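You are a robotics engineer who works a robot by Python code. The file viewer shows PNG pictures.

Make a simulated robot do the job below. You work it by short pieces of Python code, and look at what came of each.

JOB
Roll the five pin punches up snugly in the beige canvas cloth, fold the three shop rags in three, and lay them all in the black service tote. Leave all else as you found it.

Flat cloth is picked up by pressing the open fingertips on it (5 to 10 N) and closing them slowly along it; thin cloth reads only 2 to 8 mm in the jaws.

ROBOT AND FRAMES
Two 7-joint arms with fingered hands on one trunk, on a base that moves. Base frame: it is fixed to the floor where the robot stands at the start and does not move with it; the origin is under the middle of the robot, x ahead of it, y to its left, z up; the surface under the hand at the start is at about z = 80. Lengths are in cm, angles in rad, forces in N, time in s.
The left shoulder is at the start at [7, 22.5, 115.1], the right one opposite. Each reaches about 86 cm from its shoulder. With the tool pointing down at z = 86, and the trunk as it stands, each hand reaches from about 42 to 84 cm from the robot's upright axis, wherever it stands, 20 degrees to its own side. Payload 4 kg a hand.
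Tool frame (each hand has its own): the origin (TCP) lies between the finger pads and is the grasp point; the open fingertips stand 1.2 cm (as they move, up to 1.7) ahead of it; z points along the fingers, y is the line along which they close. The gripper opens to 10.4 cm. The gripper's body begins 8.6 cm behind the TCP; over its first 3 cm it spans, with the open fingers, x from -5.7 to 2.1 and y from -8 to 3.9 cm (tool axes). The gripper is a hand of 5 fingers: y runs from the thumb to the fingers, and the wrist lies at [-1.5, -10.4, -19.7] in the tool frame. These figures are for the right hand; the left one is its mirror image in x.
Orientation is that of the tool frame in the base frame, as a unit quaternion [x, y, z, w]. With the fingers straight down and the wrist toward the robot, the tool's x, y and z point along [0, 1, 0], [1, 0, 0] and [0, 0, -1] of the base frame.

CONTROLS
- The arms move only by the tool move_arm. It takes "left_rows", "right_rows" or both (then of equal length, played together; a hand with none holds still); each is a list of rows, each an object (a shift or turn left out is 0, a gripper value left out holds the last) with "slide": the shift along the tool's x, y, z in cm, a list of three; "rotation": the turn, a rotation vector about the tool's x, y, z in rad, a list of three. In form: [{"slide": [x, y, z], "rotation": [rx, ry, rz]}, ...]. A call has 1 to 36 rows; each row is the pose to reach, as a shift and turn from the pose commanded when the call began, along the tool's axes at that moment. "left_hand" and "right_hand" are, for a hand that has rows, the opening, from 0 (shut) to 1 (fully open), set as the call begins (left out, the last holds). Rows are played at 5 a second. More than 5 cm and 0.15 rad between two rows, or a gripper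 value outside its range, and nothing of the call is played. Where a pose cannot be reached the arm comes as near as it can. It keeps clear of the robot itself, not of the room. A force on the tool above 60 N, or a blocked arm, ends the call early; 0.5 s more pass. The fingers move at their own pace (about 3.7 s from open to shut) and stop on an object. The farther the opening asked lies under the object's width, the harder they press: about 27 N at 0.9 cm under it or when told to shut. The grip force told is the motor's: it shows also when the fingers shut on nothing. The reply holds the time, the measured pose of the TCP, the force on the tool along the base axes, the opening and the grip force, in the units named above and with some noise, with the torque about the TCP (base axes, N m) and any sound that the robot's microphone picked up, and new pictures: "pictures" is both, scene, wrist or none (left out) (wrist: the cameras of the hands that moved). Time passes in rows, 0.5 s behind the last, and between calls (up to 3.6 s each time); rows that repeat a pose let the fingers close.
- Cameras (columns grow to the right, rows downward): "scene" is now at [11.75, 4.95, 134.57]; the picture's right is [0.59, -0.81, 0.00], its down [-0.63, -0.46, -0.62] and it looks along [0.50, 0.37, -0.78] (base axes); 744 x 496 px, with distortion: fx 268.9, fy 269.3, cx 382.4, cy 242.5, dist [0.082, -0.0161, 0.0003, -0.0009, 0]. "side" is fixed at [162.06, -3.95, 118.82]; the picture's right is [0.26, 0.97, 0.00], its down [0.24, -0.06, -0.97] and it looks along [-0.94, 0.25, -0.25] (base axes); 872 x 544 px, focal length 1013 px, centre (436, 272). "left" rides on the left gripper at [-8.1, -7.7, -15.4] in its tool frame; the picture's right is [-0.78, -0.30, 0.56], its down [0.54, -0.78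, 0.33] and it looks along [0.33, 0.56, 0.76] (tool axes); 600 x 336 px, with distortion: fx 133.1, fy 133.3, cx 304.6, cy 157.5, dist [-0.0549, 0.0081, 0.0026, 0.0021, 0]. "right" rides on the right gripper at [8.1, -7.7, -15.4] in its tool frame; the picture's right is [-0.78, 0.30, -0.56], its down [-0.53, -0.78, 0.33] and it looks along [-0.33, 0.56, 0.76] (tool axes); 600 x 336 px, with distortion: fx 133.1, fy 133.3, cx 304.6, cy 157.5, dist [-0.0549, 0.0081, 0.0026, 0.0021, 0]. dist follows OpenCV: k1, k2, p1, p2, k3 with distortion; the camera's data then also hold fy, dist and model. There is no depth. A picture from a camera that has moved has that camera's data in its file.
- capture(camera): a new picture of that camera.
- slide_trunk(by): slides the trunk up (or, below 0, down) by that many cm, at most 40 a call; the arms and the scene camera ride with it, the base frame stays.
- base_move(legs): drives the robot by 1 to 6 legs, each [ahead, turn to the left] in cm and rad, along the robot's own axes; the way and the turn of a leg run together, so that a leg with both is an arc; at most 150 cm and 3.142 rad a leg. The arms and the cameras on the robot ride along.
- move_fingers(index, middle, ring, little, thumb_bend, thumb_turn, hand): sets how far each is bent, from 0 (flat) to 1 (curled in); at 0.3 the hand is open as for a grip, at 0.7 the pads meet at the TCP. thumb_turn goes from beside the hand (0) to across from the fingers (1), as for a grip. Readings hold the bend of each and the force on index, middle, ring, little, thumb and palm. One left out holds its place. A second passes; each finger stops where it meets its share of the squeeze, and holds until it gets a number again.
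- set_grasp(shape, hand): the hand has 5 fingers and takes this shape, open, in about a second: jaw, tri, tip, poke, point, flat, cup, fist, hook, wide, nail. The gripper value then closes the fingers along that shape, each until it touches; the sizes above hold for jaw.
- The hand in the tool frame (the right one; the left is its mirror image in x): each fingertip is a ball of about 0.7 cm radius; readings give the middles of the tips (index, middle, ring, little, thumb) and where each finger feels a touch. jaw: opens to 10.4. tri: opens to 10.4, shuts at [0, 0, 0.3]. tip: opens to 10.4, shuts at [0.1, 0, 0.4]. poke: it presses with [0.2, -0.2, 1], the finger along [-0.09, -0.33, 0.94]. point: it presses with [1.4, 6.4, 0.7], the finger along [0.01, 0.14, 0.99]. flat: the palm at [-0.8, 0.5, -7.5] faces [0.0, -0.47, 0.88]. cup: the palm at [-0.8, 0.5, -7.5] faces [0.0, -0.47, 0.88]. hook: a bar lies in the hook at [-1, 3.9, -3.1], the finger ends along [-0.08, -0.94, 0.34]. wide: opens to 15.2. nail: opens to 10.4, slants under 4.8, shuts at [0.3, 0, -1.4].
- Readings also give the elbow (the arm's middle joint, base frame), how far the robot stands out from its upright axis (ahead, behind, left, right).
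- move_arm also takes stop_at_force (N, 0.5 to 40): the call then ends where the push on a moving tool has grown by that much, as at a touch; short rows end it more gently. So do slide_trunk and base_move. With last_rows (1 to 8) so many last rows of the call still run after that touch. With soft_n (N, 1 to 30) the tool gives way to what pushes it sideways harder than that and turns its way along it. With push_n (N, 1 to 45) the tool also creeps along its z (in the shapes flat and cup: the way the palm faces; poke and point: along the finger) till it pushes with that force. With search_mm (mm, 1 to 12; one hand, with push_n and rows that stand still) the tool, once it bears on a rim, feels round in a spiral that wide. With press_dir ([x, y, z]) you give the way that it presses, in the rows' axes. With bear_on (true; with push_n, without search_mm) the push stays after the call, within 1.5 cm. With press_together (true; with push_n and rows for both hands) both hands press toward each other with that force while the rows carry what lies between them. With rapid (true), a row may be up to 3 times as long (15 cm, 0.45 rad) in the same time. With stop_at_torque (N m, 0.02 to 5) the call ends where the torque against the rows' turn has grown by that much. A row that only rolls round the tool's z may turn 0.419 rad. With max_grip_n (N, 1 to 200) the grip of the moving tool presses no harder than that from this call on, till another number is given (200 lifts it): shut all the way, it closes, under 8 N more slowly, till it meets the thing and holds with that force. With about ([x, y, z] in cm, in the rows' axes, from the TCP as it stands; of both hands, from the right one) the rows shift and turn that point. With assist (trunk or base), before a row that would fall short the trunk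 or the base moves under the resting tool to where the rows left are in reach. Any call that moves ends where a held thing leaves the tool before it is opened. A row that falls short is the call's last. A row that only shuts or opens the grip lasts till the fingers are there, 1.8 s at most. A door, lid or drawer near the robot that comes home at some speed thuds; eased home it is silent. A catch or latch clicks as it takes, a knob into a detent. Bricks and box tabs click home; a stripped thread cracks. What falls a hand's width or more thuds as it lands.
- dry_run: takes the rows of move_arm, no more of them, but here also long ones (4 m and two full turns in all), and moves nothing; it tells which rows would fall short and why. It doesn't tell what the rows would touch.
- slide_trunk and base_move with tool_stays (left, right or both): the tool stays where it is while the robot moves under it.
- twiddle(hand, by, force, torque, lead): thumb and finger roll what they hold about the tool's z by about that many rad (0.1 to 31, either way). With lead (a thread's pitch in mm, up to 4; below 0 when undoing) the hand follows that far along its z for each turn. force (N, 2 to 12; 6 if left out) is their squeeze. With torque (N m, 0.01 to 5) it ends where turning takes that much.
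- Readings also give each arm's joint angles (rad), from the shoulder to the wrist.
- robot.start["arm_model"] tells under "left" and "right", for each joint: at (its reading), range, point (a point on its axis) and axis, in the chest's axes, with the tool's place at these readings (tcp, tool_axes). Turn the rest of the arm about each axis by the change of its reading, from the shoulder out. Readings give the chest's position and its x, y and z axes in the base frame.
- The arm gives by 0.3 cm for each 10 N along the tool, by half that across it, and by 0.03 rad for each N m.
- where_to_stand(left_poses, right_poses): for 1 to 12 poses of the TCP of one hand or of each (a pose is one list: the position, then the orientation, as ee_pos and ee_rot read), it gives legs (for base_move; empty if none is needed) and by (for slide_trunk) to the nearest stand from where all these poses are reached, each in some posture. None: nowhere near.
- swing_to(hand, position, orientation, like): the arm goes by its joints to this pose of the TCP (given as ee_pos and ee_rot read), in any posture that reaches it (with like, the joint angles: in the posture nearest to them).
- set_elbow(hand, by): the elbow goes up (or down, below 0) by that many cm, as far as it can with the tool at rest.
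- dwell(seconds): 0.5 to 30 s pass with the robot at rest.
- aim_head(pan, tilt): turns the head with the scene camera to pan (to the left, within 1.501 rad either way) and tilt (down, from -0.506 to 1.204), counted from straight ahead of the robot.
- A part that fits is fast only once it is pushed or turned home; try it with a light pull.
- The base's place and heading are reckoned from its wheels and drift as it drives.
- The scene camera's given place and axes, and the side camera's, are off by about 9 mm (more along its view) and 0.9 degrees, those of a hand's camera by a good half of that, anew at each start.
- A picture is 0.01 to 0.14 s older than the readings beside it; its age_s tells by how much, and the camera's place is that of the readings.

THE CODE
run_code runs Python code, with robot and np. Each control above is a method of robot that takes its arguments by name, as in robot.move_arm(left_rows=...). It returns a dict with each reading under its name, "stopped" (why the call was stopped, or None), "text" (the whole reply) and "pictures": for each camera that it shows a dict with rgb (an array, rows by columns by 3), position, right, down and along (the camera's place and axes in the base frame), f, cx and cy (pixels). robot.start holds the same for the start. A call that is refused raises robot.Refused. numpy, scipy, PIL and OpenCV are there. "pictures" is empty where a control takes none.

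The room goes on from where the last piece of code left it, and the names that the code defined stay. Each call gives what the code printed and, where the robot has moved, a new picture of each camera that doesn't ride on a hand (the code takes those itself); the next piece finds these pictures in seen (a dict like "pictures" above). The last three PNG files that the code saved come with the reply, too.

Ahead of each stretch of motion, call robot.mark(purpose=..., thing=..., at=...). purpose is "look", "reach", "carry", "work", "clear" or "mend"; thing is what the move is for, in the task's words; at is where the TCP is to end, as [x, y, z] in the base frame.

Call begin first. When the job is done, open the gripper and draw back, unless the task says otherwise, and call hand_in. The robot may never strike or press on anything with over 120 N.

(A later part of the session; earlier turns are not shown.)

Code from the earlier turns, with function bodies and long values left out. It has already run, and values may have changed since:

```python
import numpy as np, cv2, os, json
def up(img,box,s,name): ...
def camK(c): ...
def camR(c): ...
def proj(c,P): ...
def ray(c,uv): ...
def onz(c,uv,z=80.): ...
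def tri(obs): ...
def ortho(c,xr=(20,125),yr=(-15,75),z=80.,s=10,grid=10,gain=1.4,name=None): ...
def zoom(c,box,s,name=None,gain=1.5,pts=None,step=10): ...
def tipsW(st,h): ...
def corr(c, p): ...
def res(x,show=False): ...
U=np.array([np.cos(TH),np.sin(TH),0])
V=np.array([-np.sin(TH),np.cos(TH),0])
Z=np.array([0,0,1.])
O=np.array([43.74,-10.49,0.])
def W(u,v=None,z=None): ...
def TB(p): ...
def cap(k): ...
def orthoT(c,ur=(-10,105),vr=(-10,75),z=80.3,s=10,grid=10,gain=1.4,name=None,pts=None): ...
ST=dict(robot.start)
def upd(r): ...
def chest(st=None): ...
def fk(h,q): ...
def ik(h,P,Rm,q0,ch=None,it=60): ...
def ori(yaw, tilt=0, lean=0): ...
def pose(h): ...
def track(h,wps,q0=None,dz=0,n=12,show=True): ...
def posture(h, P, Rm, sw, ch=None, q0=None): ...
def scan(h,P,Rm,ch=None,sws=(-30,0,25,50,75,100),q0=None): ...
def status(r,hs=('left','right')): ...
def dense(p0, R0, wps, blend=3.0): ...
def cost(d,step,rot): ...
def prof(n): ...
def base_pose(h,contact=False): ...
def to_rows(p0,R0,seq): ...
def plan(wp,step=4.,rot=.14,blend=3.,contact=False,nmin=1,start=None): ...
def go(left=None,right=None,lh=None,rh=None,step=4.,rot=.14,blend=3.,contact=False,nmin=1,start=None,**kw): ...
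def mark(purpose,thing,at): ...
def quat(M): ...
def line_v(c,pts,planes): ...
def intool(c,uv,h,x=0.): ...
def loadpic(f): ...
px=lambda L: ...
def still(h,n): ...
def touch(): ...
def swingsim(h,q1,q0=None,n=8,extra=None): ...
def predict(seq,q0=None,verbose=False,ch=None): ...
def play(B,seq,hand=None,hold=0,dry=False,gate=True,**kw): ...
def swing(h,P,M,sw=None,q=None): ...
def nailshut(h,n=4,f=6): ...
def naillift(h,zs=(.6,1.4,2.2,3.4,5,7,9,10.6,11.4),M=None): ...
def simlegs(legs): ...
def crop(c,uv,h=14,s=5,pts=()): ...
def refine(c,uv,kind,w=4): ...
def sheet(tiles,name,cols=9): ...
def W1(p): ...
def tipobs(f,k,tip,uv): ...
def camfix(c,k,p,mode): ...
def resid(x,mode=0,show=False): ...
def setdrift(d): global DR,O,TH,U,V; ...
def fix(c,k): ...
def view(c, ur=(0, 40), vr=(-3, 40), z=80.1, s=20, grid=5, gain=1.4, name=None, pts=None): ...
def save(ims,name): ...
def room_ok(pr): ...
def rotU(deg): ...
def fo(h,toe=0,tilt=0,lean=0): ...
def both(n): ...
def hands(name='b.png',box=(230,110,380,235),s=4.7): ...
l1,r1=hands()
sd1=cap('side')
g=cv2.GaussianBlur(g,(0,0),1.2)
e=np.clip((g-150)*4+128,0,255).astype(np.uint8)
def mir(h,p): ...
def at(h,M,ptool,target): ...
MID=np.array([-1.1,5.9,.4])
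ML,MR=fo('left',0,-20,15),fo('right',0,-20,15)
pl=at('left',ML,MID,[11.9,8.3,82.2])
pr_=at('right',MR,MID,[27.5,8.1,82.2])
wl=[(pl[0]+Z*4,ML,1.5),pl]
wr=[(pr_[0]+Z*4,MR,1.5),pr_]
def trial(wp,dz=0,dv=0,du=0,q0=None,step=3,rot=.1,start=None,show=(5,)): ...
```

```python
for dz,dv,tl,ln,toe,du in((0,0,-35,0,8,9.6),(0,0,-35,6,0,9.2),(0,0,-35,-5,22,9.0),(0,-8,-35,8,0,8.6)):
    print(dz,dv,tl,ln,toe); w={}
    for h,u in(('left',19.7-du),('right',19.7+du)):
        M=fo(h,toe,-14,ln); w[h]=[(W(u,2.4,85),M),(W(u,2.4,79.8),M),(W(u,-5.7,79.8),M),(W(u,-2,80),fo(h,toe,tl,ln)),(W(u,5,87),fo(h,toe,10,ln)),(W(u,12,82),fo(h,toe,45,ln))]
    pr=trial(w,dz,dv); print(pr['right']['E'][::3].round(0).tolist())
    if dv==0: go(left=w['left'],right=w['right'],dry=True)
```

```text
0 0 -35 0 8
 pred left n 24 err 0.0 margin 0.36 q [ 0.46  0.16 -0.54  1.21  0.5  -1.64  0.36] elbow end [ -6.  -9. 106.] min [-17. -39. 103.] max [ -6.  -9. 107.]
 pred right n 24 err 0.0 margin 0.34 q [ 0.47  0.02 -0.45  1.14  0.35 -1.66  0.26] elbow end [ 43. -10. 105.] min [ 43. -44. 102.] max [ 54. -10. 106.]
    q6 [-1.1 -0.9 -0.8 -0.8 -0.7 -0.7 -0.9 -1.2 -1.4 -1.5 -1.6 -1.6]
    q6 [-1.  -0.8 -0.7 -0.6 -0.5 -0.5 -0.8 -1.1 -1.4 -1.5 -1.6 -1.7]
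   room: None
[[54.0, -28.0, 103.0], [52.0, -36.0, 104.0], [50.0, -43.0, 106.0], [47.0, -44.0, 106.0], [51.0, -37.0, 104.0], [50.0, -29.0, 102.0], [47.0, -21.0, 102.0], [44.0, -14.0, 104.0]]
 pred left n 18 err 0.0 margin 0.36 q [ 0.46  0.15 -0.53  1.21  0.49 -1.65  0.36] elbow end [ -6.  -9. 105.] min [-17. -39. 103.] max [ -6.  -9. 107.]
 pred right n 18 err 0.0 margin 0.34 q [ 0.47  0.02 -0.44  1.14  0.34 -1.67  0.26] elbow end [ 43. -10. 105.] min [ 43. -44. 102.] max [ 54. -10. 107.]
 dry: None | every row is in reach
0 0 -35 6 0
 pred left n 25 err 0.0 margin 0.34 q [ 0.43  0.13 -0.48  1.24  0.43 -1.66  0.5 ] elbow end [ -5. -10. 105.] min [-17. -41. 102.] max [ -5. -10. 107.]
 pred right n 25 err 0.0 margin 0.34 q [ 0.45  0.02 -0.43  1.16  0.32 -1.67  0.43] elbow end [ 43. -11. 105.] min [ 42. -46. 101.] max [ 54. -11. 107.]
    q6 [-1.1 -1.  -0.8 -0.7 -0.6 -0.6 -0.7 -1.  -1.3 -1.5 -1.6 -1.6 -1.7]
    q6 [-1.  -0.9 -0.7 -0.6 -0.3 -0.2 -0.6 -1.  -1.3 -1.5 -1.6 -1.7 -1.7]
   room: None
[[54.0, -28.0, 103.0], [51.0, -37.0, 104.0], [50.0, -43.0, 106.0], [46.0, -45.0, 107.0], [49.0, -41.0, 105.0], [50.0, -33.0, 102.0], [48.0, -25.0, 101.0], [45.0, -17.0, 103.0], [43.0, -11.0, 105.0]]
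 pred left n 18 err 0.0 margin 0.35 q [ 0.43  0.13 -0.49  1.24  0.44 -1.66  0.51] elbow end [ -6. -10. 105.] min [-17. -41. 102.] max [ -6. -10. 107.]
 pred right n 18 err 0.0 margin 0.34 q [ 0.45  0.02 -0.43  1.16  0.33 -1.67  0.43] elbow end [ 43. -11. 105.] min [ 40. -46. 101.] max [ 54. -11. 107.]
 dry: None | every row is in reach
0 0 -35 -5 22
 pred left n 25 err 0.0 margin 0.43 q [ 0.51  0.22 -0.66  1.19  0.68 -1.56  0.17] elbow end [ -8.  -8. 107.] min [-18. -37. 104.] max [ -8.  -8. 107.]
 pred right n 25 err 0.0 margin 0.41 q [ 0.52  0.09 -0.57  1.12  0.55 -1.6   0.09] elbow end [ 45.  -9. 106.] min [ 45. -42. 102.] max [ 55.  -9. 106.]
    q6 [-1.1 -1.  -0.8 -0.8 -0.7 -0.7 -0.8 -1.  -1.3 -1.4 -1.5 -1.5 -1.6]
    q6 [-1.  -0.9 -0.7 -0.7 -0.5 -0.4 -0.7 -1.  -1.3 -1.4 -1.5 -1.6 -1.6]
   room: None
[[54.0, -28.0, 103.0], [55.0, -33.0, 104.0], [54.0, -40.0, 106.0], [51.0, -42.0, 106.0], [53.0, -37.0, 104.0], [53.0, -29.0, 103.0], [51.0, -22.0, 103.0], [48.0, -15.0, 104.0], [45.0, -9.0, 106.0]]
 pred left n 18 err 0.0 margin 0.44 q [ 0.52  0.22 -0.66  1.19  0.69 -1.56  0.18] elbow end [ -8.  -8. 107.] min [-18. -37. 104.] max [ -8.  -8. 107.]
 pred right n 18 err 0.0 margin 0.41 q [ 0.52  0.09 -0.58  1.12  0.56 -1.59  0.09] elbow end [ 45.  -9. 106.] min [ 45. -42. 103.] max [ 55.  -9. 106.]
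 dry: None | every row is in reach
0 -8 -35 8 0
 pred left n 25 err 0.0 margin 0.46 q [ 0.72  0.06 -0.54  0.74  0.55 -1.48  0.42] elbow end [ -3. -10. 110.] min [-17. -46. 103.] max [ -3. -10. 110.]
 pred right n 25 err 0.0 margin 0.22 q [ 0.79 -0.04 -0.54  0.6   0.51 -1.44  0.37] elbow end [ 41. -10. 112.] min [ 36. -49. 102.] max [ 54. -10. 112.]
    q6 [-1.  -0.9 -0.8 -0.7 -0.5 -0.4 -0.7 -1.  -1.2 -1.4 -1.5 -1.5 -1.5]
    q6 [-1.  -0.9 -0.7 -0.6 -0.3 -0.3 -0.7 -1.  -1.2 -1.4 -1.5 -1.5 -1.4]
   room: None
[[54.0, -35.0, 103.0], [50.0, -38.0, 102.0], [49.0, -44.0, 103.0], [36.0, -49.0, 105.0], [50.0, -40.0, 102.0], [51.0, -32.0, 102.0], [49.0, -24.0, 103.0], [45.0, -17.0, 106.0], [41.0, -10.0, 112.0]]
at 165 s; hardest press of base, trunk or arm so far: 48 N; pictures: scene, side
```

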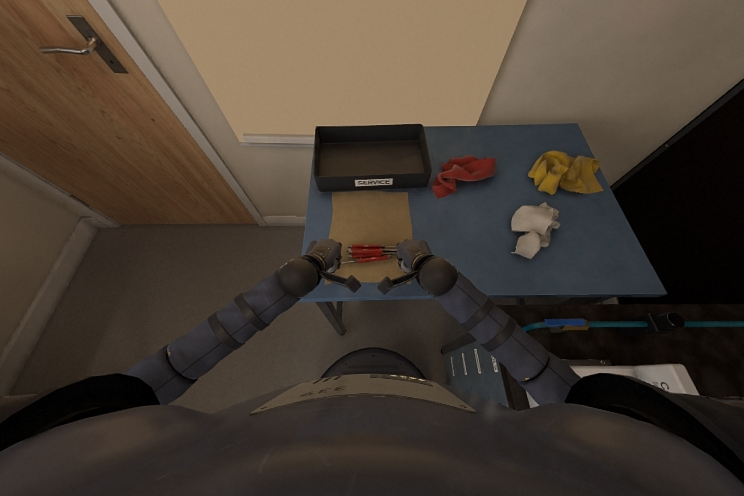

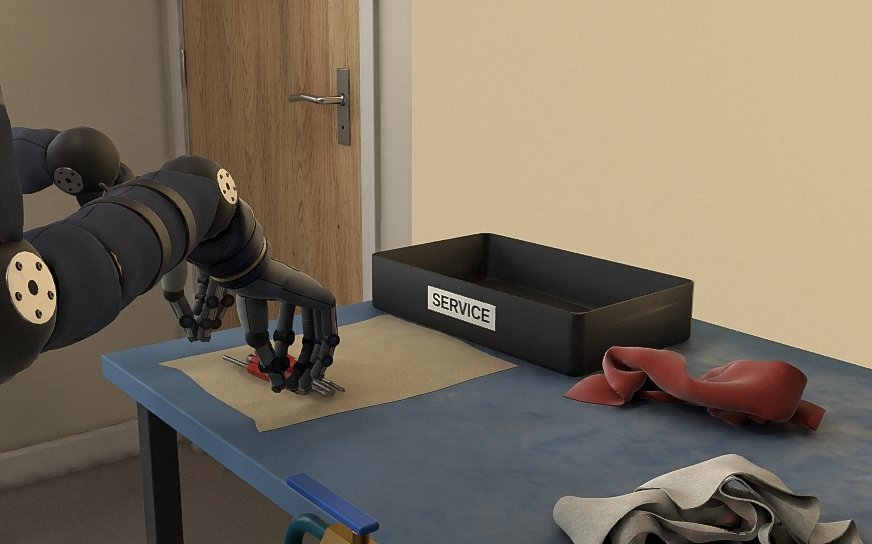

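```python
mark('mend','beige canvas cloth, drawn to overhang the bench edge',W(10.7,-5,80))
ML,MR=fo('left',12,-16,0),fo('right',12,-16,0)
pl=at('left',ML,MID,[10.3,8.5,81.9]); pr_=at('right',MR,MID,[28.9,8.1,81.9]); print(TB(pl[0]),TB(pr_[0]))
go(left=[(pl[0]+Z*4.5,ML)],right=[(pr_[0]+Z*4.5,MR)],lh=1,rh=1,step=.9,rot=.05,hold=2)
print(TB(tipsW(ST,'left')),TB(tipsW(ST,'right')))
```

```text
[10.149  2.622 80.631] [29.051  2.222 80.631]
left T [10.19  2.63 85.18] w 9.66 gf 0.0 F [-0.2, -0.1, 0.5] ff [0.0, 0.0, 0.1, 0.1, 0.0, 0.0] el [-18. -32. 105.] q [-0.27  0.51 -0.77  2.06 -0.6  -0.9   0.97]
right T [29.08  2.13 85.05] w 9.66 gf 0.0 F [-1.7, -1.3, 1.5] ff [0.1, 0.1, 0.1, 0.0, 0.0, 0.1] el [ 54. -36. 104.] q [-0.32  0.39 -0.7   2.04 -0.57 -0.84  0.78]
  | left joints allow a turn about the tool's z of: [5.236, -1.047] / right joints allow a turn about the tool's z of: [0.698, -5.236] / hardest press of base, trunk or arm so far: 48 N / stops so far: 1
[[11.981  8.068 86.432]
 [10.372  8.501 86.411]
 [ 8.786  8.712 86.92 ]
 [ 7.178  8.379 88.749]
 [ 8.892 -2.883 83.36 ]] [[27.307  7.642 86.299]
 [28.977  8.019 86.329]
 [30.557  8.314 86.771]
 [32.067  7.831 88.574]
 [30.304 -3.456 83.436]]
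at 169 s; hardest press of base, trunk or arm so far: 48 N; pictures: scene, side
```

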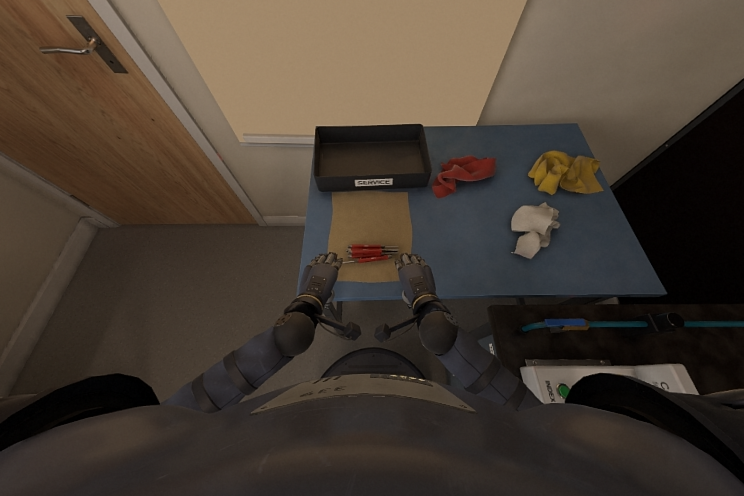

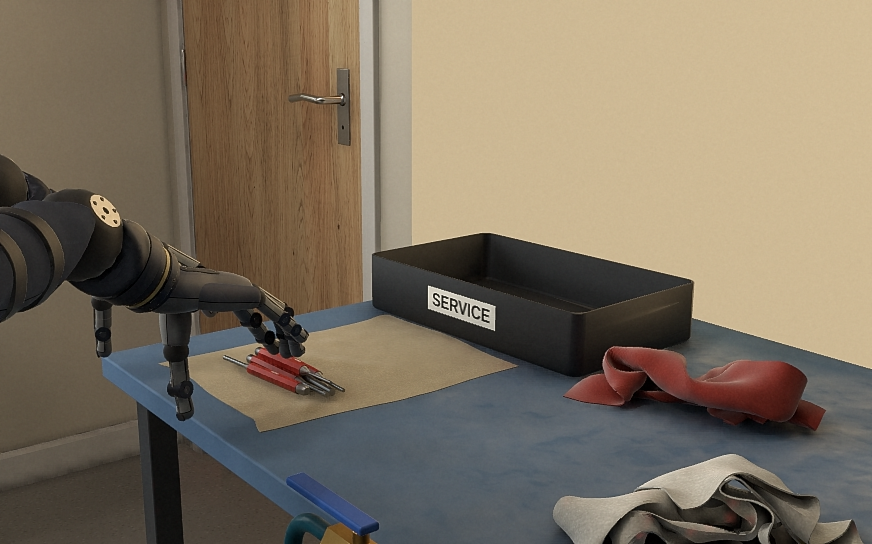

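```python
mark('work','beige canvas cloth, drawn to overhang the bench edge',W(10.2,-5,79.6))
pL,pR=pl[0]-Z*1.1,pr_[0]-Z*1.1
go(left=[(pL,ML)],right=[(pR,MR)],step=1.8)
pd=[0,-.27,.96]
B={h:base_pose(h,True) for h in('left','right')}
ds=[0,0,0,.5,1.3,2.3,3.3,4.3,5.3,6.3,7.1,7.5]
play(B,{'left':[(B['left'][0]-V*d,ML) for d in ds],'right':[(B['right'][0]-V*d*.98,MR) for d in ds]},push_n=7,press_dir=pd); touch()
print(TB(tipsW(ST,'left'))[[0,1,4]],TB(tipsW(ST,'right'))[[0,1,4]])
l1,r1=hands(box=(210,90,400,250),s=3.7); sd1=cap('side'); zoom(sd1,(90,300,400,490),4.5,'a.png',gain=1.3)
```

```text
left T [10.05  2.58 79.51] w 9.66 gf 0.0 F [0.4, -0.4, 0.5] ff [0.1, 0.1, 0.1, 0.1, 0.1, 0.0] el [-16. -32. 105.] q [-0.29  0.45 -0.75  1.86 -0.72 -0.75  1.08]
right T [29.03  2.26 79.58] w 9.66 gf 0.0 F [-0.9, -0.6, 2.7] ff [0.0, 0.1, 0.1, 0.0, 0.0, 0.0] el [ 52. -36. 104.] q [-0.32  0.34 -0.68  1.84 -0.69 -0.68  0.9 ]
  | left joints allow a turn about the tool's z of: [1.92, -1.047] / right joints allow a turn about the tool's z of: [0.698, -1.745] / hardest press of base, trunk or arm so far: 48 N / stops so far: 1
left T [10.15 -4.61 79.31] w 9.77 gf 0.1 F [0.6, 1.6, 7.1] ff [0.1, 0.0, 0.0, 0.0, 0.0, 0.0] el [-16. -38. 107.] q [-0.5   0.44 -0.73  1.91 -0.99 -0.71  1.22]
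right T [29.02 -4.84 79.12] w 9.66 gf 0.1 F [-2.7, 2.6, 8.3] ff [0.1, 0.2, 0.0, 0.1, 0.0, 0.0] el [ 51. -42. 106.] q [-0.55  0.32 -0.62  1.89 -0.95 -0.56  1.03]
  | left joints allow a turn about the tool's z of: [5.236, -1.047] / right joints allow a turn about the tool's z of: [0.698, -5.236] / hardest press of base, trunk or arm so far: 48 N / stops so far: 1
  off right 0.45 0.023
[]
[[ 11.922   0.84   80.597]
 [ 10.31    1.242  80.657]
 [  8.946 -10.095  77.404]] [[ 27.189   0.611  80.487]
 [ 28.8     1.123  80.492]
 [ 30.267 -10.37   77.347]]
at 177 s; hardest press of base, trunk or arm so far: 48 N; pictures: scene, side, b.png, a.png
```

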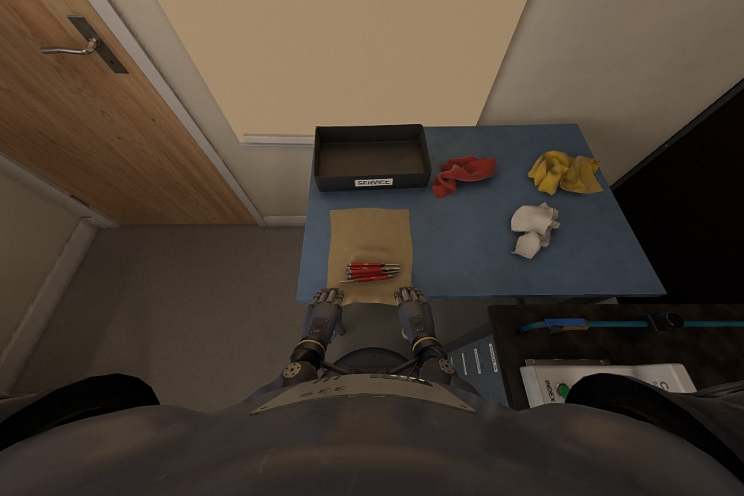

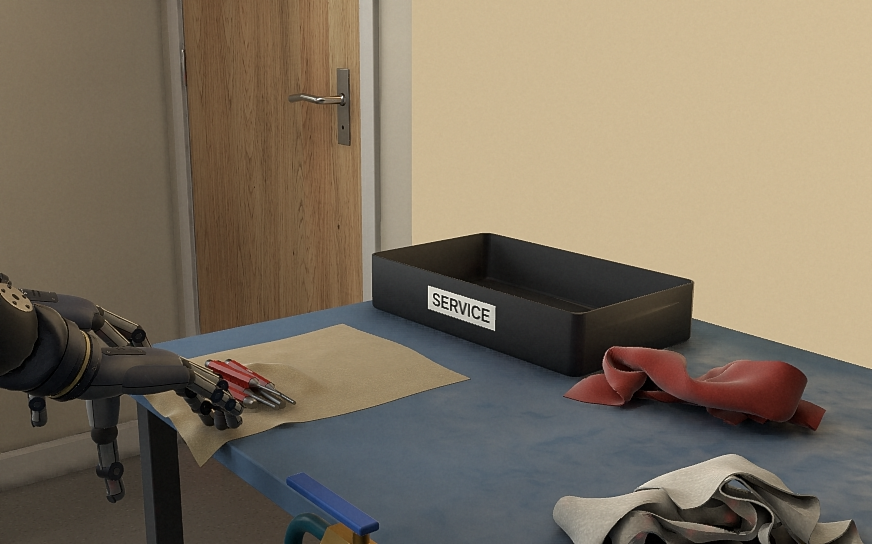

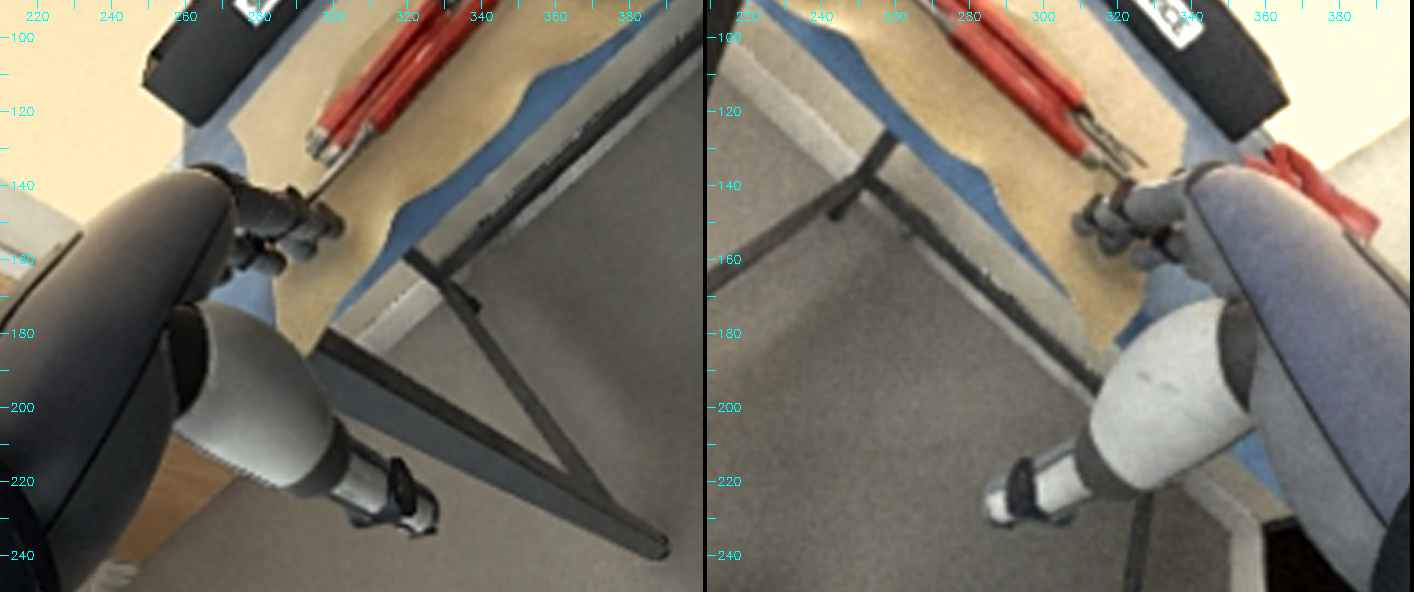

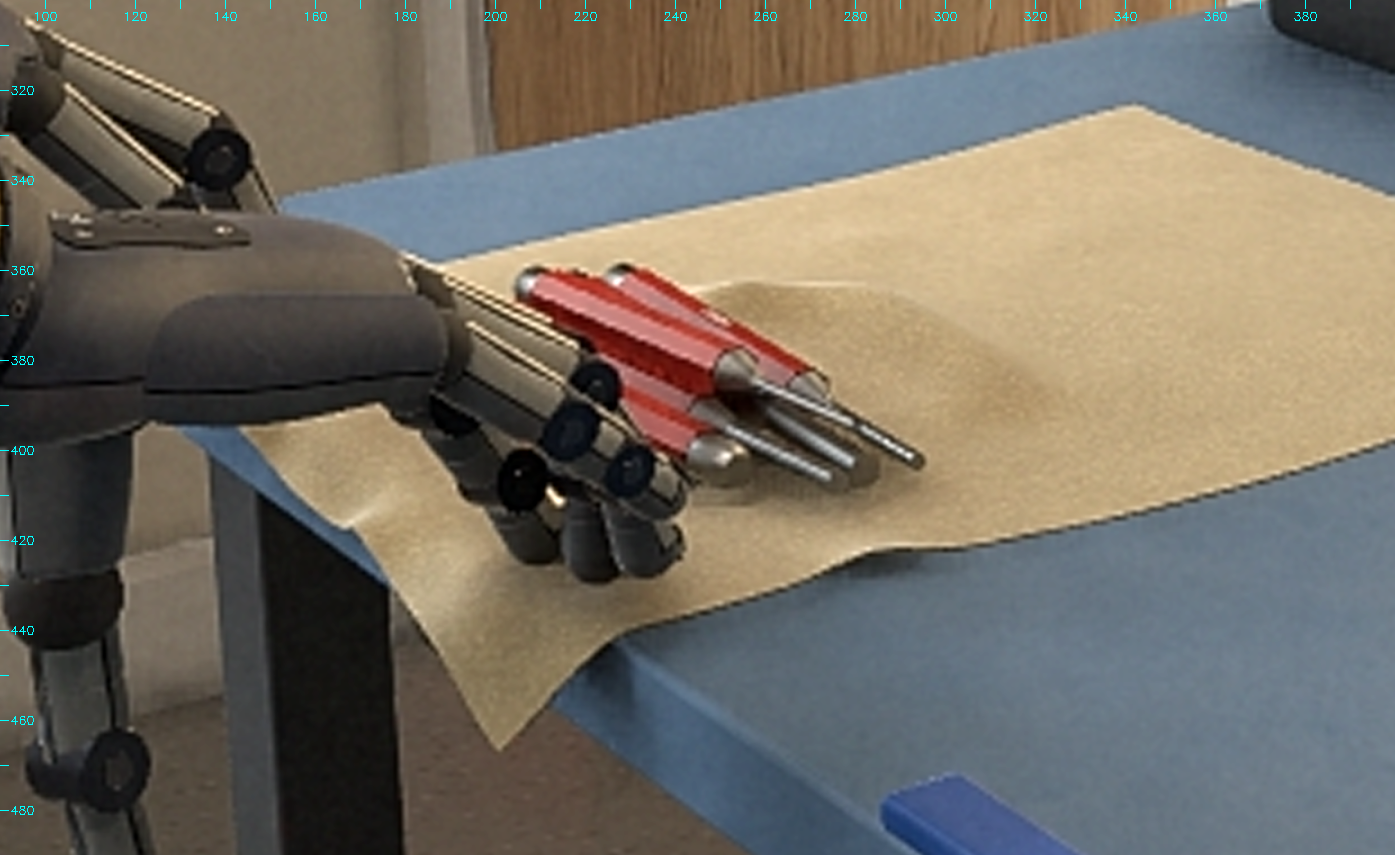

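```python
s1=cap('scene')
for nm,o in dict(rc=[(sd1,(201.1,466.4)),(r1,(314.7,185.1))],k1=[(sd1,(167.8,417.1)),(r1,(284.1,135.4)),(l1,(353.2,111.1))],k2=[(l1,(317.6,145.4)),(r1,(248.2,100.3))]).items():
    p,e=tri(o); print(nm,TB(p).round(2),e)
def onv(c,uv,v):
    d=ray(c,uv); o=np.array(c['position']); t=((O+V*v-o)@V)/(d@V); return TB(o+d*t[:,None])
save([view(l1,ur=(3,23),vr=(-7,10),z=79.5,s=26,grid=2),view(r1,ur=(16,36),vr=(-7,10),z=79.5,s=26,grid=2)],'a.png')
view(s1,ur=(0,40),vr=(-7,32),z=80.1,s=24,grid=2,name='b.png',gain=1.8)
print(TB(l1['position']),TB(r1['position']))
```

```text
rc [31.53 -2.72 78.39] [0.06, 0.06]
k1 [22.21 -1.41 80.17] [0.35, 0.34, 0.44]
k2 [14.72  0.41 79.16] [0.11, 0.11]
[ 16.397 -17.773  91.924] [ 22.95  -18.407  91.523]
at 179 s; hardest press of base, trunk or arm so far: 48 N; pictures: a.png, b.png
```

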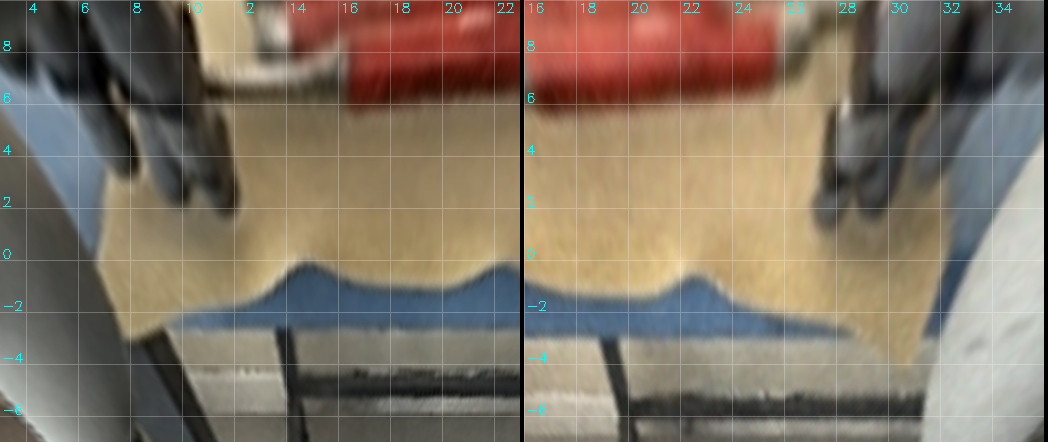

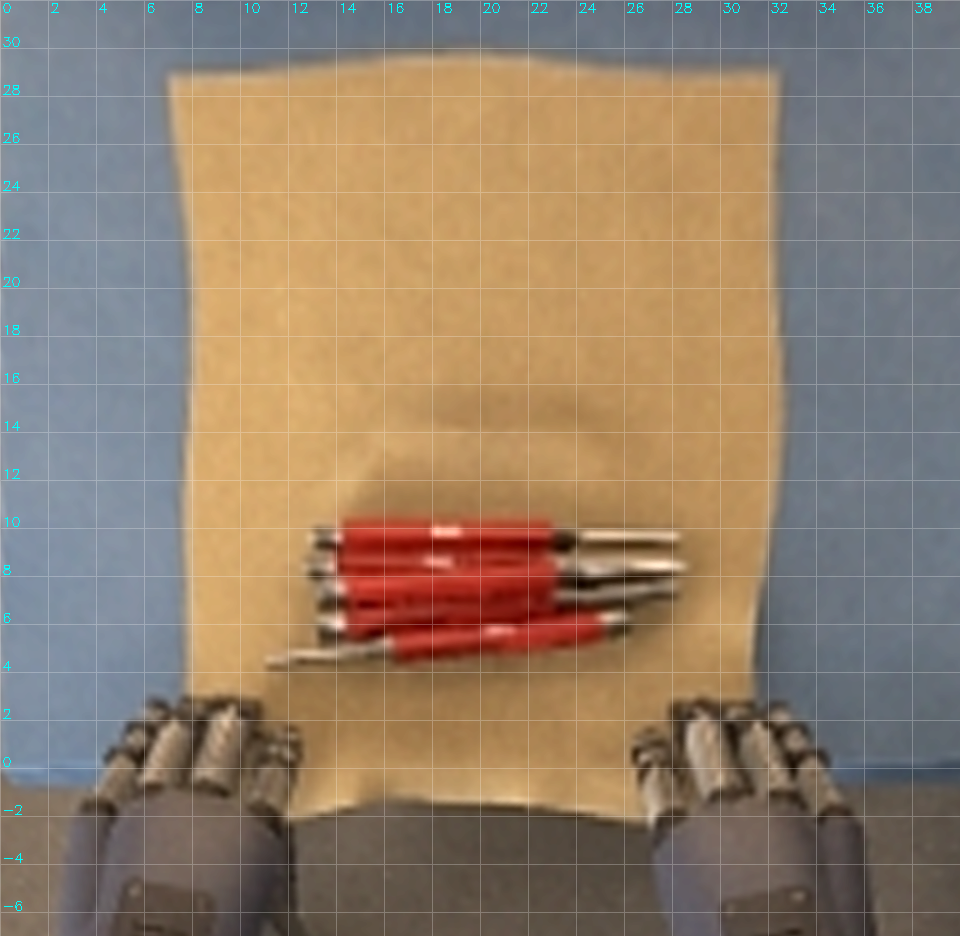

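```python
def thumb_at(h,M,w,target):  # jaw opening w (cm); thumb tip centre to target
    return at(h,M,[0,-(w/2+.75),.27],target)
TL=-42; ML2,MR2=fo('left',12,TL),fo('right',12,TL)
uL,uR=10.2,29.0
w={}
for h,u,M,M0 in(('left',uL,ML2,ML),('right',uR,MR2,MR)):
    p=base_pose(h,True)[0]; q=pose(h)[0]
    w[h]=[(p-V*.9,M0,.3),(q-V*1.2+Z*1.0,M0,.5),thumb_at(h,M,3.8,[u,-4.6,77.6])]
    print(h,TB(w[h][-1][0]))
pr=go(left=w['left'],right=w['right'],dry=True,step=1,rot=.06,contact=True); print(pr['right']['Q'][:,5].round(2),pr['left']['Q'][:,5].round(2))
q0={h:pr[h]['q'] for h in pr}; st={h:w[h][-1][:2] for h in w}
w2={h:[thumb_at(h,M,3.8,[u,-1.3,77.6]),(W(u,-.6,80.9),M),(W(u,3,86),fo(h,12,-5)),(W(u,13,83),fo(h,12,45))] for h,u,M in(('left',uL,ML2),('right',uR,MR2))}
pr=trial(w2,q0=q0,start=st,step=1.5,rot=.08)
```

```text
left [10.751 -2.854 79.535]
right [28.449 -2.854 79.535]
 pred left n 11 err 0.0 margin 0.57 q [-0.45  0.39 -0.83  1.6  -1.9  -0.86  1.99] elbow end [-14. -37. 105.] min [-16. -40. 105.] max [-14. -37. 107.]
 pred right n 11 err 0.0 margin 0.51 q [-0.48  0.31 -0.74  1.59 -2.03 -0.73  2.02] elbow end [ 51. -41. 105.] min [ 48. -45. 105.] max [ 52. -41. 107.]
 dry: None | every row is in reach
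[-0.57 -0.6  -0.56 -0.49 -0.44 -0.43 -0.48 -0.56 -0.64 -0.7  -0.73] [-0.71 -0.73 -0.71 -0.68 -0.66 -0.66 -0.69 -0.74 -0.79 -0.83 -0.86]
 pred left n 24 err 0.0 margin 0.38 q [ 0.51  0.17 -0.56  1.19  0.57 -1.63  0.31] elbow end [ -7.  -8. 106.] min [-16. -39. 103.] max [ -7.  -8. 106.]
 pred right n 24 err 0.0 margin 0.36 q [ 0.52  0.05 -0.49  1.11  0.44 -1.65  0.23] elbow end [ 44.  -9. 106.] min [ 44. -44. 102.] max [ 52.  -9. 106.]
    q6 [-0.8 -0.8 -0.6 -0.6 -0.8 -1.  -1.2 -1.3 -1.4 -1.5 -1.6 -1.6]
    q6 [-0.7 -0.7 -0.4 -0.4 -0.7 -1.  -1.2 -1.3 -1.4 -1.5 -1.6 -1.6]
   room: None
at 182 s; hardest press of base, trunk or arm so far: 48 N; pictures: scene, side
```

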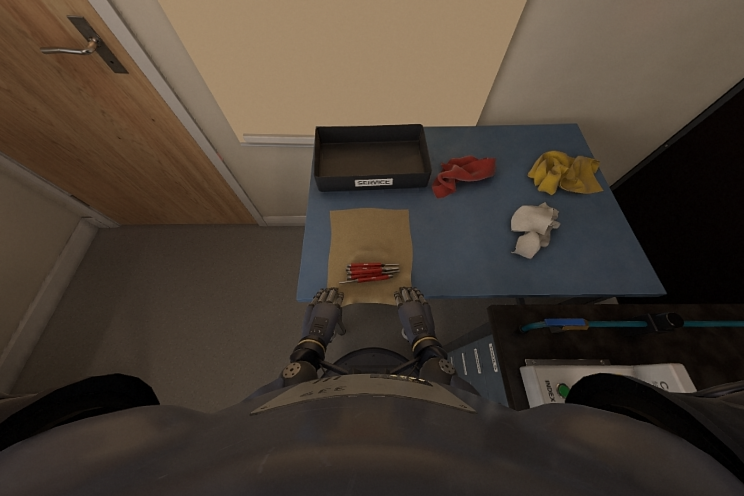

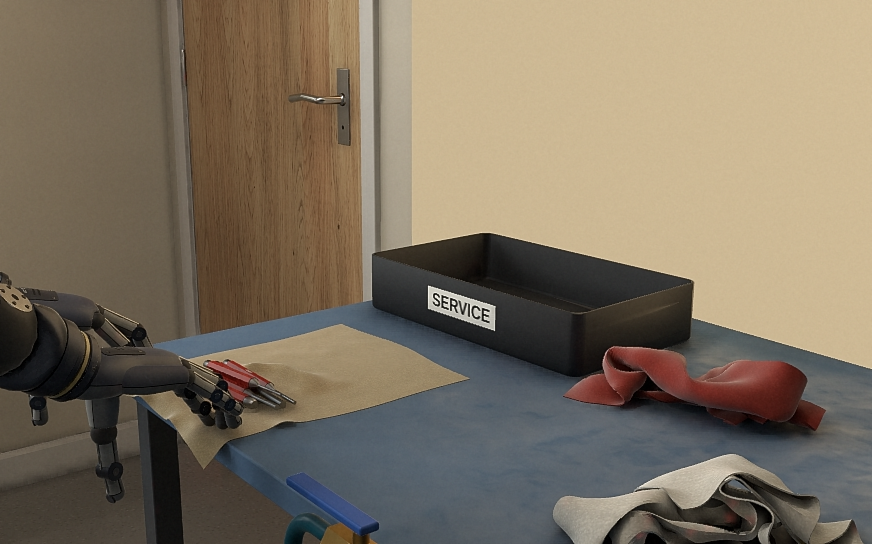

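```python
mark('reach','beige canvas cloth, overhanging edge',W(10.7,-.6,80.9))
w={}
for h,u,M,M0 in(('left',uL,ML2,ML),('right',uR,MR2,MR)):
    p=base_pose(h,True)[0]; q=pose(h)[0]
    w[h]=[(p-V*.4,M0,.2),(q-V*.4+Z*1.4,M0,.5),thumb_at(h,M,3.8,[u,-4.2,77.7])]
go(left=w['left'],right=w['right'],step=1,rot=.06,contact=True,lh=3.8/10.4,rh=3.8/10.4)
print(TB(tipsW(ST,'left'))[[0,1,4]],TB(tipsW(ST,'right'))[[0,1,4]])
l1,r1=hands(box=(240,120,380,240),s=5); sd1=cap('side'); zoom(sd1,(90,340,330,500),5.5,'a.png',gain=1.5)
```

```text
left T [10.68 -2.71 79.36] w 3.74 gf 0.0 F [4.0, -2.9, 0.5] ff [0.1, 0.1, 0.1, 0.0, 0.0, 0.0] el [-14. -37. 106.] q [-0.44  0.4  -0.84  1.6  -1.87 -0.85  1.96]
right T [28.48 -2.67 79.46] w 3.83 gf 0.0 F [-0.9, 0.0, 0.9] ff [0.1, 0.1, 0.0, 0.1, 0.0, 0.1] el [ 51. -41. 105.] q [-0.48  0.31 -0.74  1.6  -1.99 -0.71  1.98]
  | left joints allow a turn about the tool's z of: [0.873, -1.396] / right joints allow a turn about the tool's z of: [1.222, -4.887] / hardest press of base, trunk or arm so far: 48 N / stops so far: 1
[[11.815 -0.571 80.643]
 [10.223 -0.375 80.875]
 [10.092 -4.485 77.399]] [[27.344 -0.585 80.707]
 [29.143 -0.332 81.   ]
 [29.017 -4.387 77.566]]
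at 186 s; hardest press of base, trunk or arm so far: 48 N; pictures: scene, side, b.png, a.png
```

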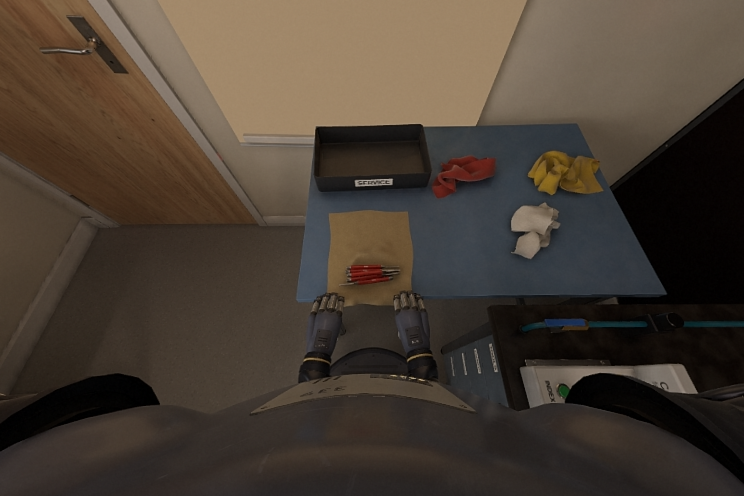

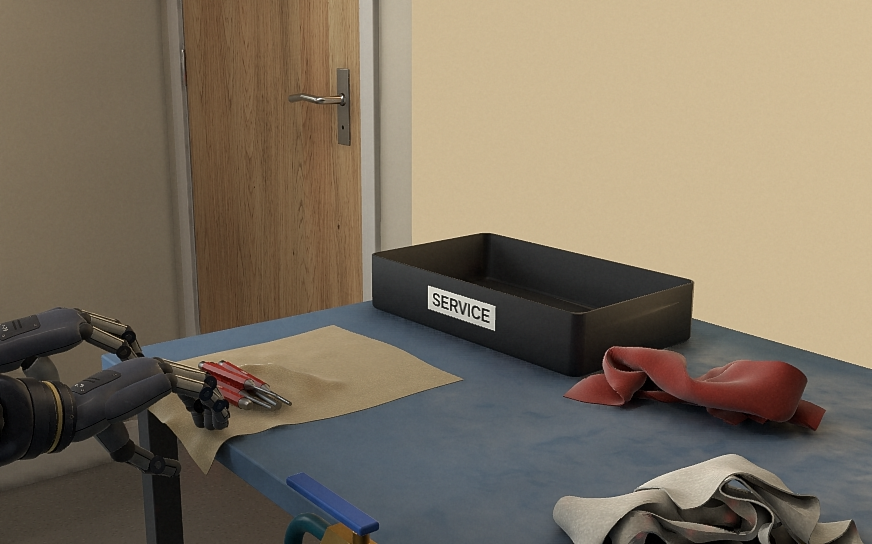

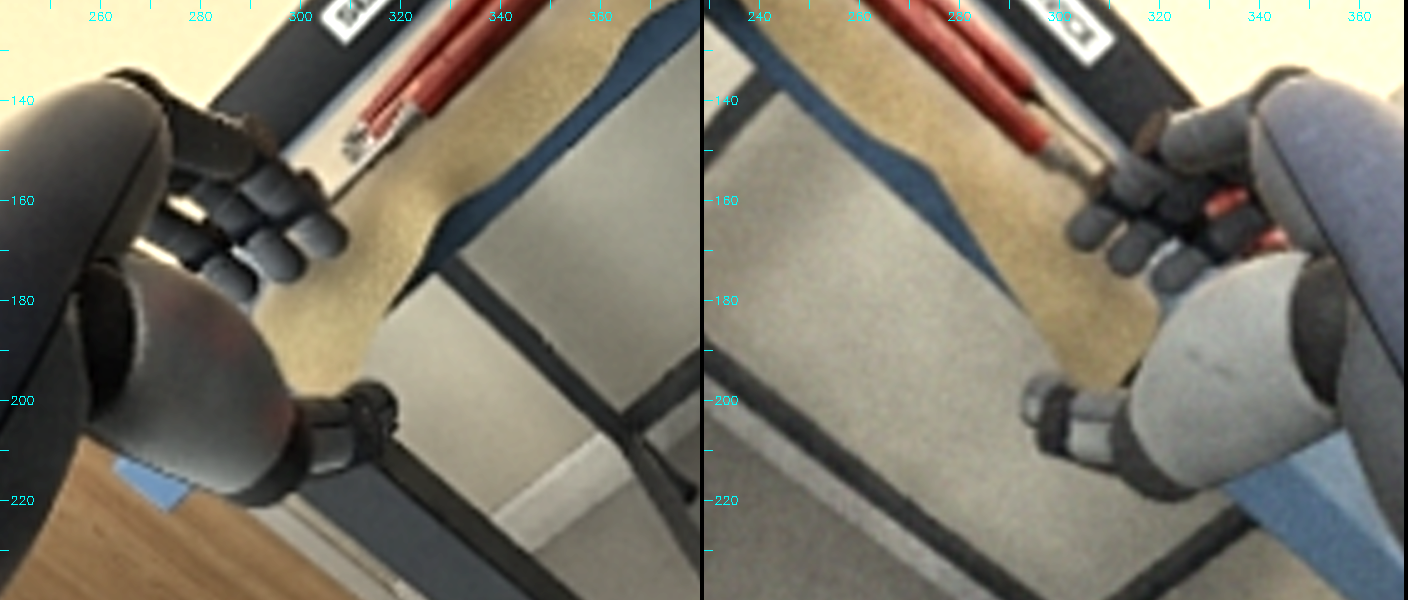

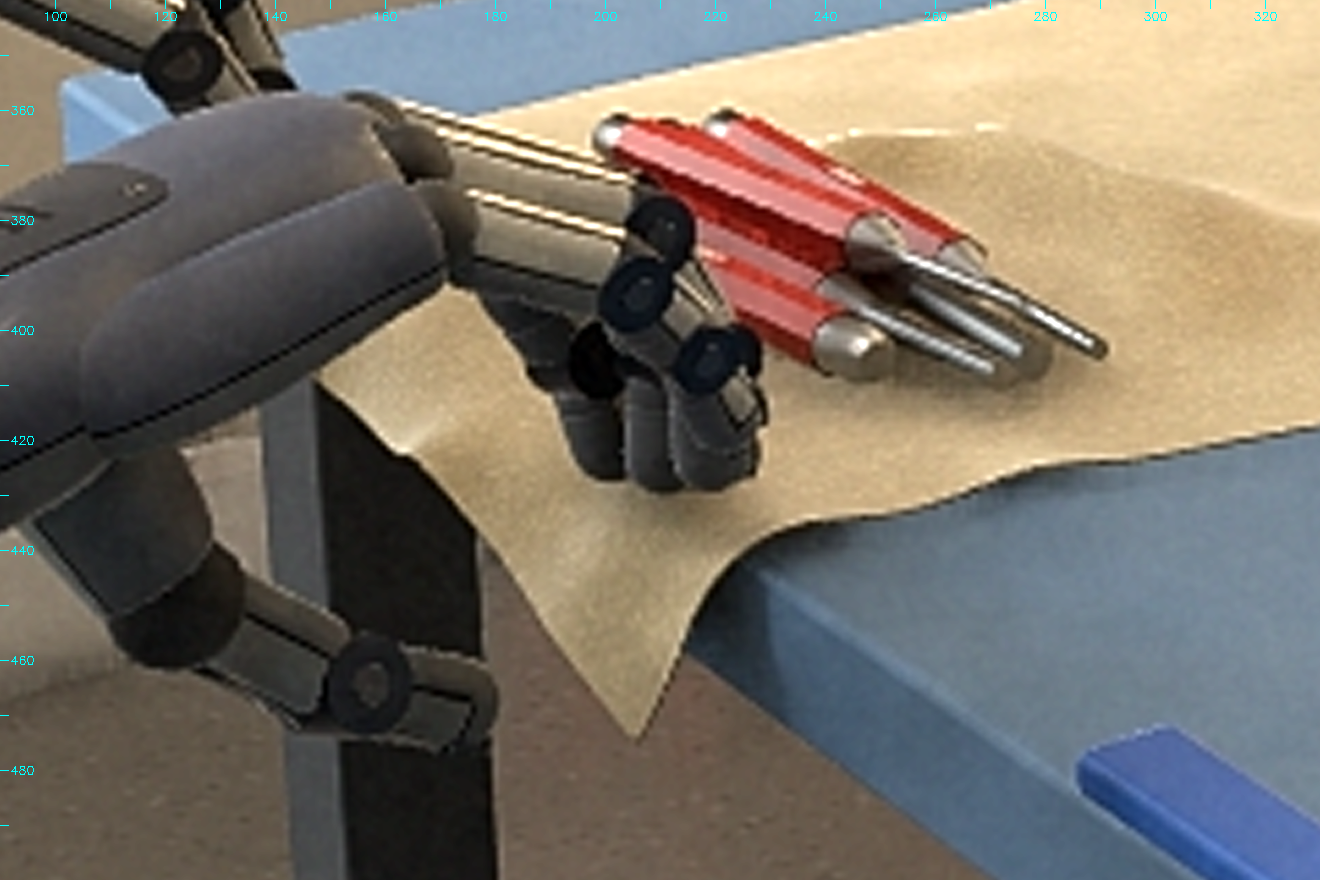

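```python
def curve3d(cA,ptsA,cB,ptsB):
    ptsB=np.array(ptsB,float); d=np.r_[0,np.cumsum(np.linalg.norm(np.diff(ptsB,axis=0),axis=1))]; t=np.linspace(0,d[-1],300); PB=np.c_[np.interp(t,d,ptsB[:,0]),np.interp(t,d,ptsB[:,1])]
    vb=ray(cB,PB); ob=np.array(cB['position']); oa=np.array(cA['position']); out=[]
    for a in ptsA:
        va=ray(cA,[a])[0]; n=np.cross(va,vb); e=np.abs(n@(ob-oa))/np.linalg.norm(n,axis=1); j=e.argmin(); p,_=tri([(cA,a),(cB,PB[j])]); out.append([*TB(p),e[j]])
    return np.array(out)
sp=lambda L:[(90+a/5.5,340+b/5.5) for a,b in L]
rp=lambda L:[(229+(a-704)/5,120+b/5) for a,b in L]
print(curve3d(r1,rp([(1060,365),(1040,328),(1020,298),(990,255),(955,200),(930,168),(870,138)]),sd1,sp([(637,742),(560,640),(500,562),(440,485),(412,457),(390,452),(315,380)])))
save([zoom(l1,(270,60,450,240),3.9,gain=1.5),zoom(r1,(160,50,340,230),3.9,gain=1.5)],'a.png')
view(cap('scene'),ur=(0,40),vr=(-7,18),z=79,s=30,grid=2,name='b.png',gain=1.8)
```

```text
[[29.798 -2.026 77.539  0.002]
 [28.465 -2.074 78.009  0.007]
 [27.362 -2.059 78.28   0.003]
 [25.811 -2.013 78.616  0.001]
 [23.967 -2.016 79.108  0.006]
 [22.842 -1.987 79.285  0.   ]
 [21.061 -1.211 78.445  0.009]]
at 186 s; hardest press of base, trunk or arm so far: 48 N; pictures: a.png, b.png
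```

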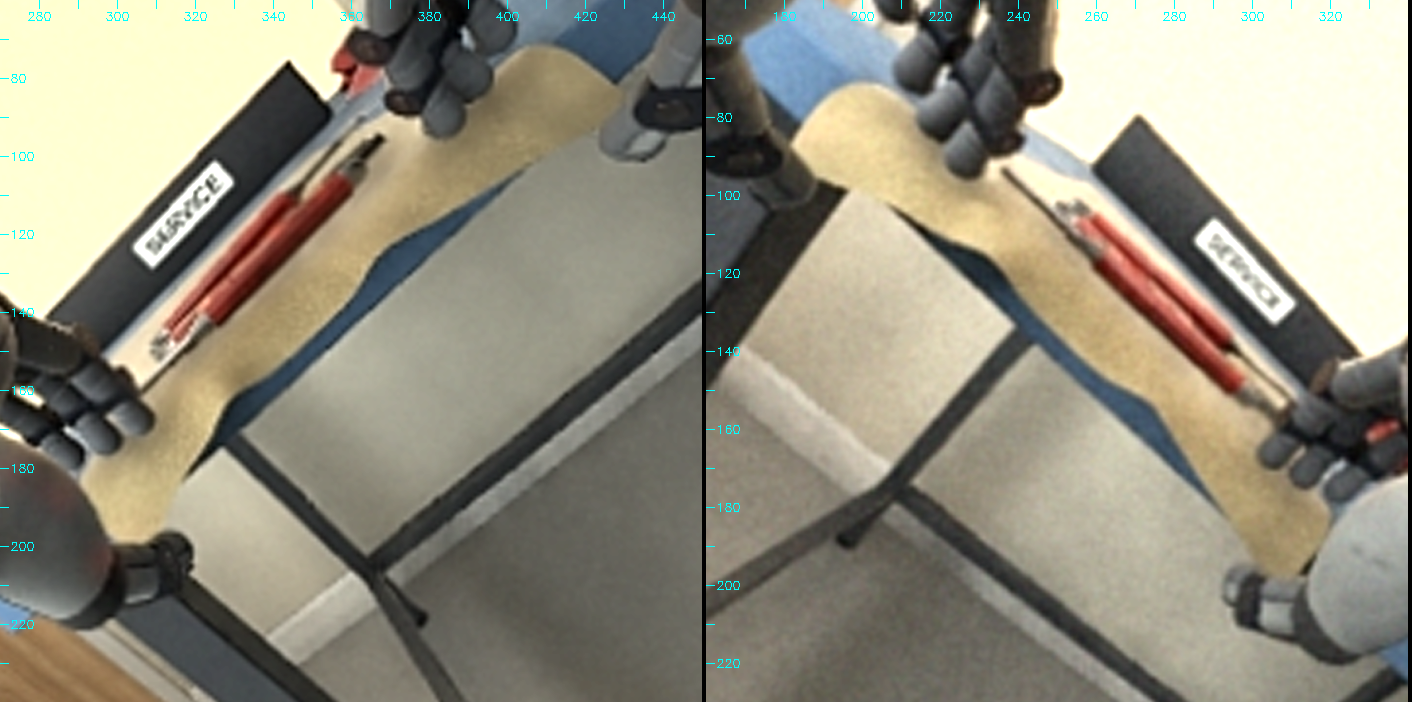

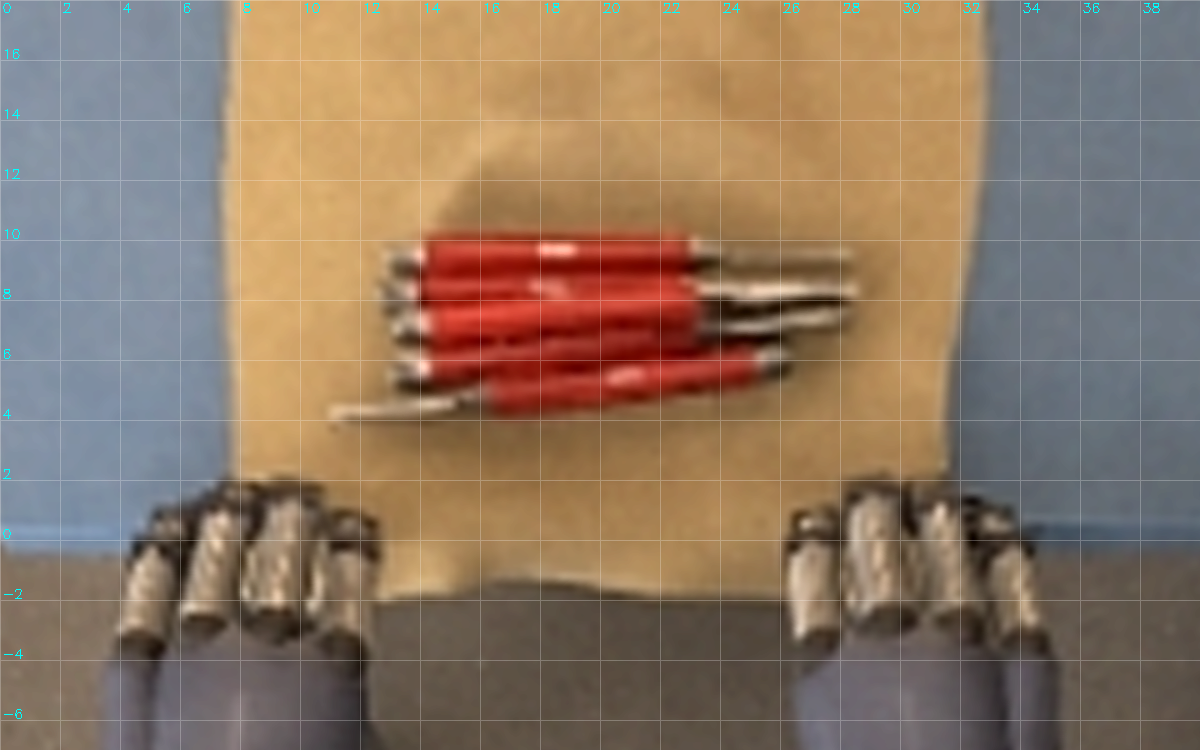

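```python
TL=-55; ML2,MR2=fo('left',12,TL),fo('right',12,TL); uL,uR=10.3,28.8; wd=4.5
w={h:[thumb_at(h,M,wd,[u,-4.2,76.6])+(1.,),thumb_at(h,M,wd,[u,-1.15,76.6])] for h,u,M in(('left',uL,ML2),('right',uR,MR2))}
pr=go(left=w['left'],right=w['right'],dry=True,step=1,rot=.06); print(pr['right']['Q'][:,5].round(2),pr['right']['Wr'][-1],pr['left']['Wr'][-1])
if not room_ok(pr):
    go(left=w['left'],right=w['right'],step=1,rot=.06,lh=wd/10.4,rh=wd/10.4,stop_at_force=9)
    print(TB(tipsW(ST,'left'))[[0,1,4]],TB(tipsW(ST,'right'))[[0,1,4]]); touch()
    l1,r1=hands(box=(240,120,380,240),s=5); sd1=cap('side'); zoom(sd1,(90,340,330,500),5.5,'a.png',gain=1.5)
```

```text
pred left n 9 err 0.0 margin 0.72 q [-0.29  0.34 -0.92  1.33 -2.1  -1.09  2.21] elbow end [-12. -33. 103.] min [-14. -37. 103.] max [-12. -33. 105.]
 pred right n 9 err 0.0 margin 0.63 q [-0.31  0.29 -0.86  1.32 -2.22 -1.    2.25] elbow end [ 50. -36. 103.] min [ 50. -40. 103.] max [ 51. -36. 105.]
 dry: None | every row is in reach
[-0.76 -0.83 -0.9  -0.97 -1.03 -1.03 -1.01 -1.   -1.  ] [ 31.811 -21.528  82.363] [  7.287 -21.527  82.35 ]
left T [10.95  0.28 79.11] w 4.35 gf 0.0 F [2.2, -3.3, 0.4] ff [0.0, 0.0, 0.0, 0.0, 0.0, 0.0] el [-12. -33. 104.] q [-0.29  0.35 -0.93  1.34 -2.09 -1.08  2.2 ]
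right T [28.18  0.37 79.07] w 4.47 gf 0.1 F [-2.5, 0.9, 2.1] ff [0.1, 0.0, 0.0, 0.1, 0.1, 0.1] el [ 50. -36. 103.] q [-0.31  0.28 -0.85  1.32 -2.23 -0.99  2.26]
  | left joints allow a turn about the tool's z of: [2.094, -1.571] / right joints allow a turn about the tool's z of: [1.396, -2.094] / hardest press of base, trunk or arm so far: 48 N / stops so far: 1
[[12.103  2.259 81.163]
 [10.487  2.501 81.454]
 [10.361 -1.224 76.592]] [[26.888  2.289 81.084]
 [28.658  2.536 81.435]
 [28.74  -1.083 76.551]]
[]
at 189 s; hardest press of base, trunk or arm so far: 48 N; pictures: scene, side, b.png, a.png
```

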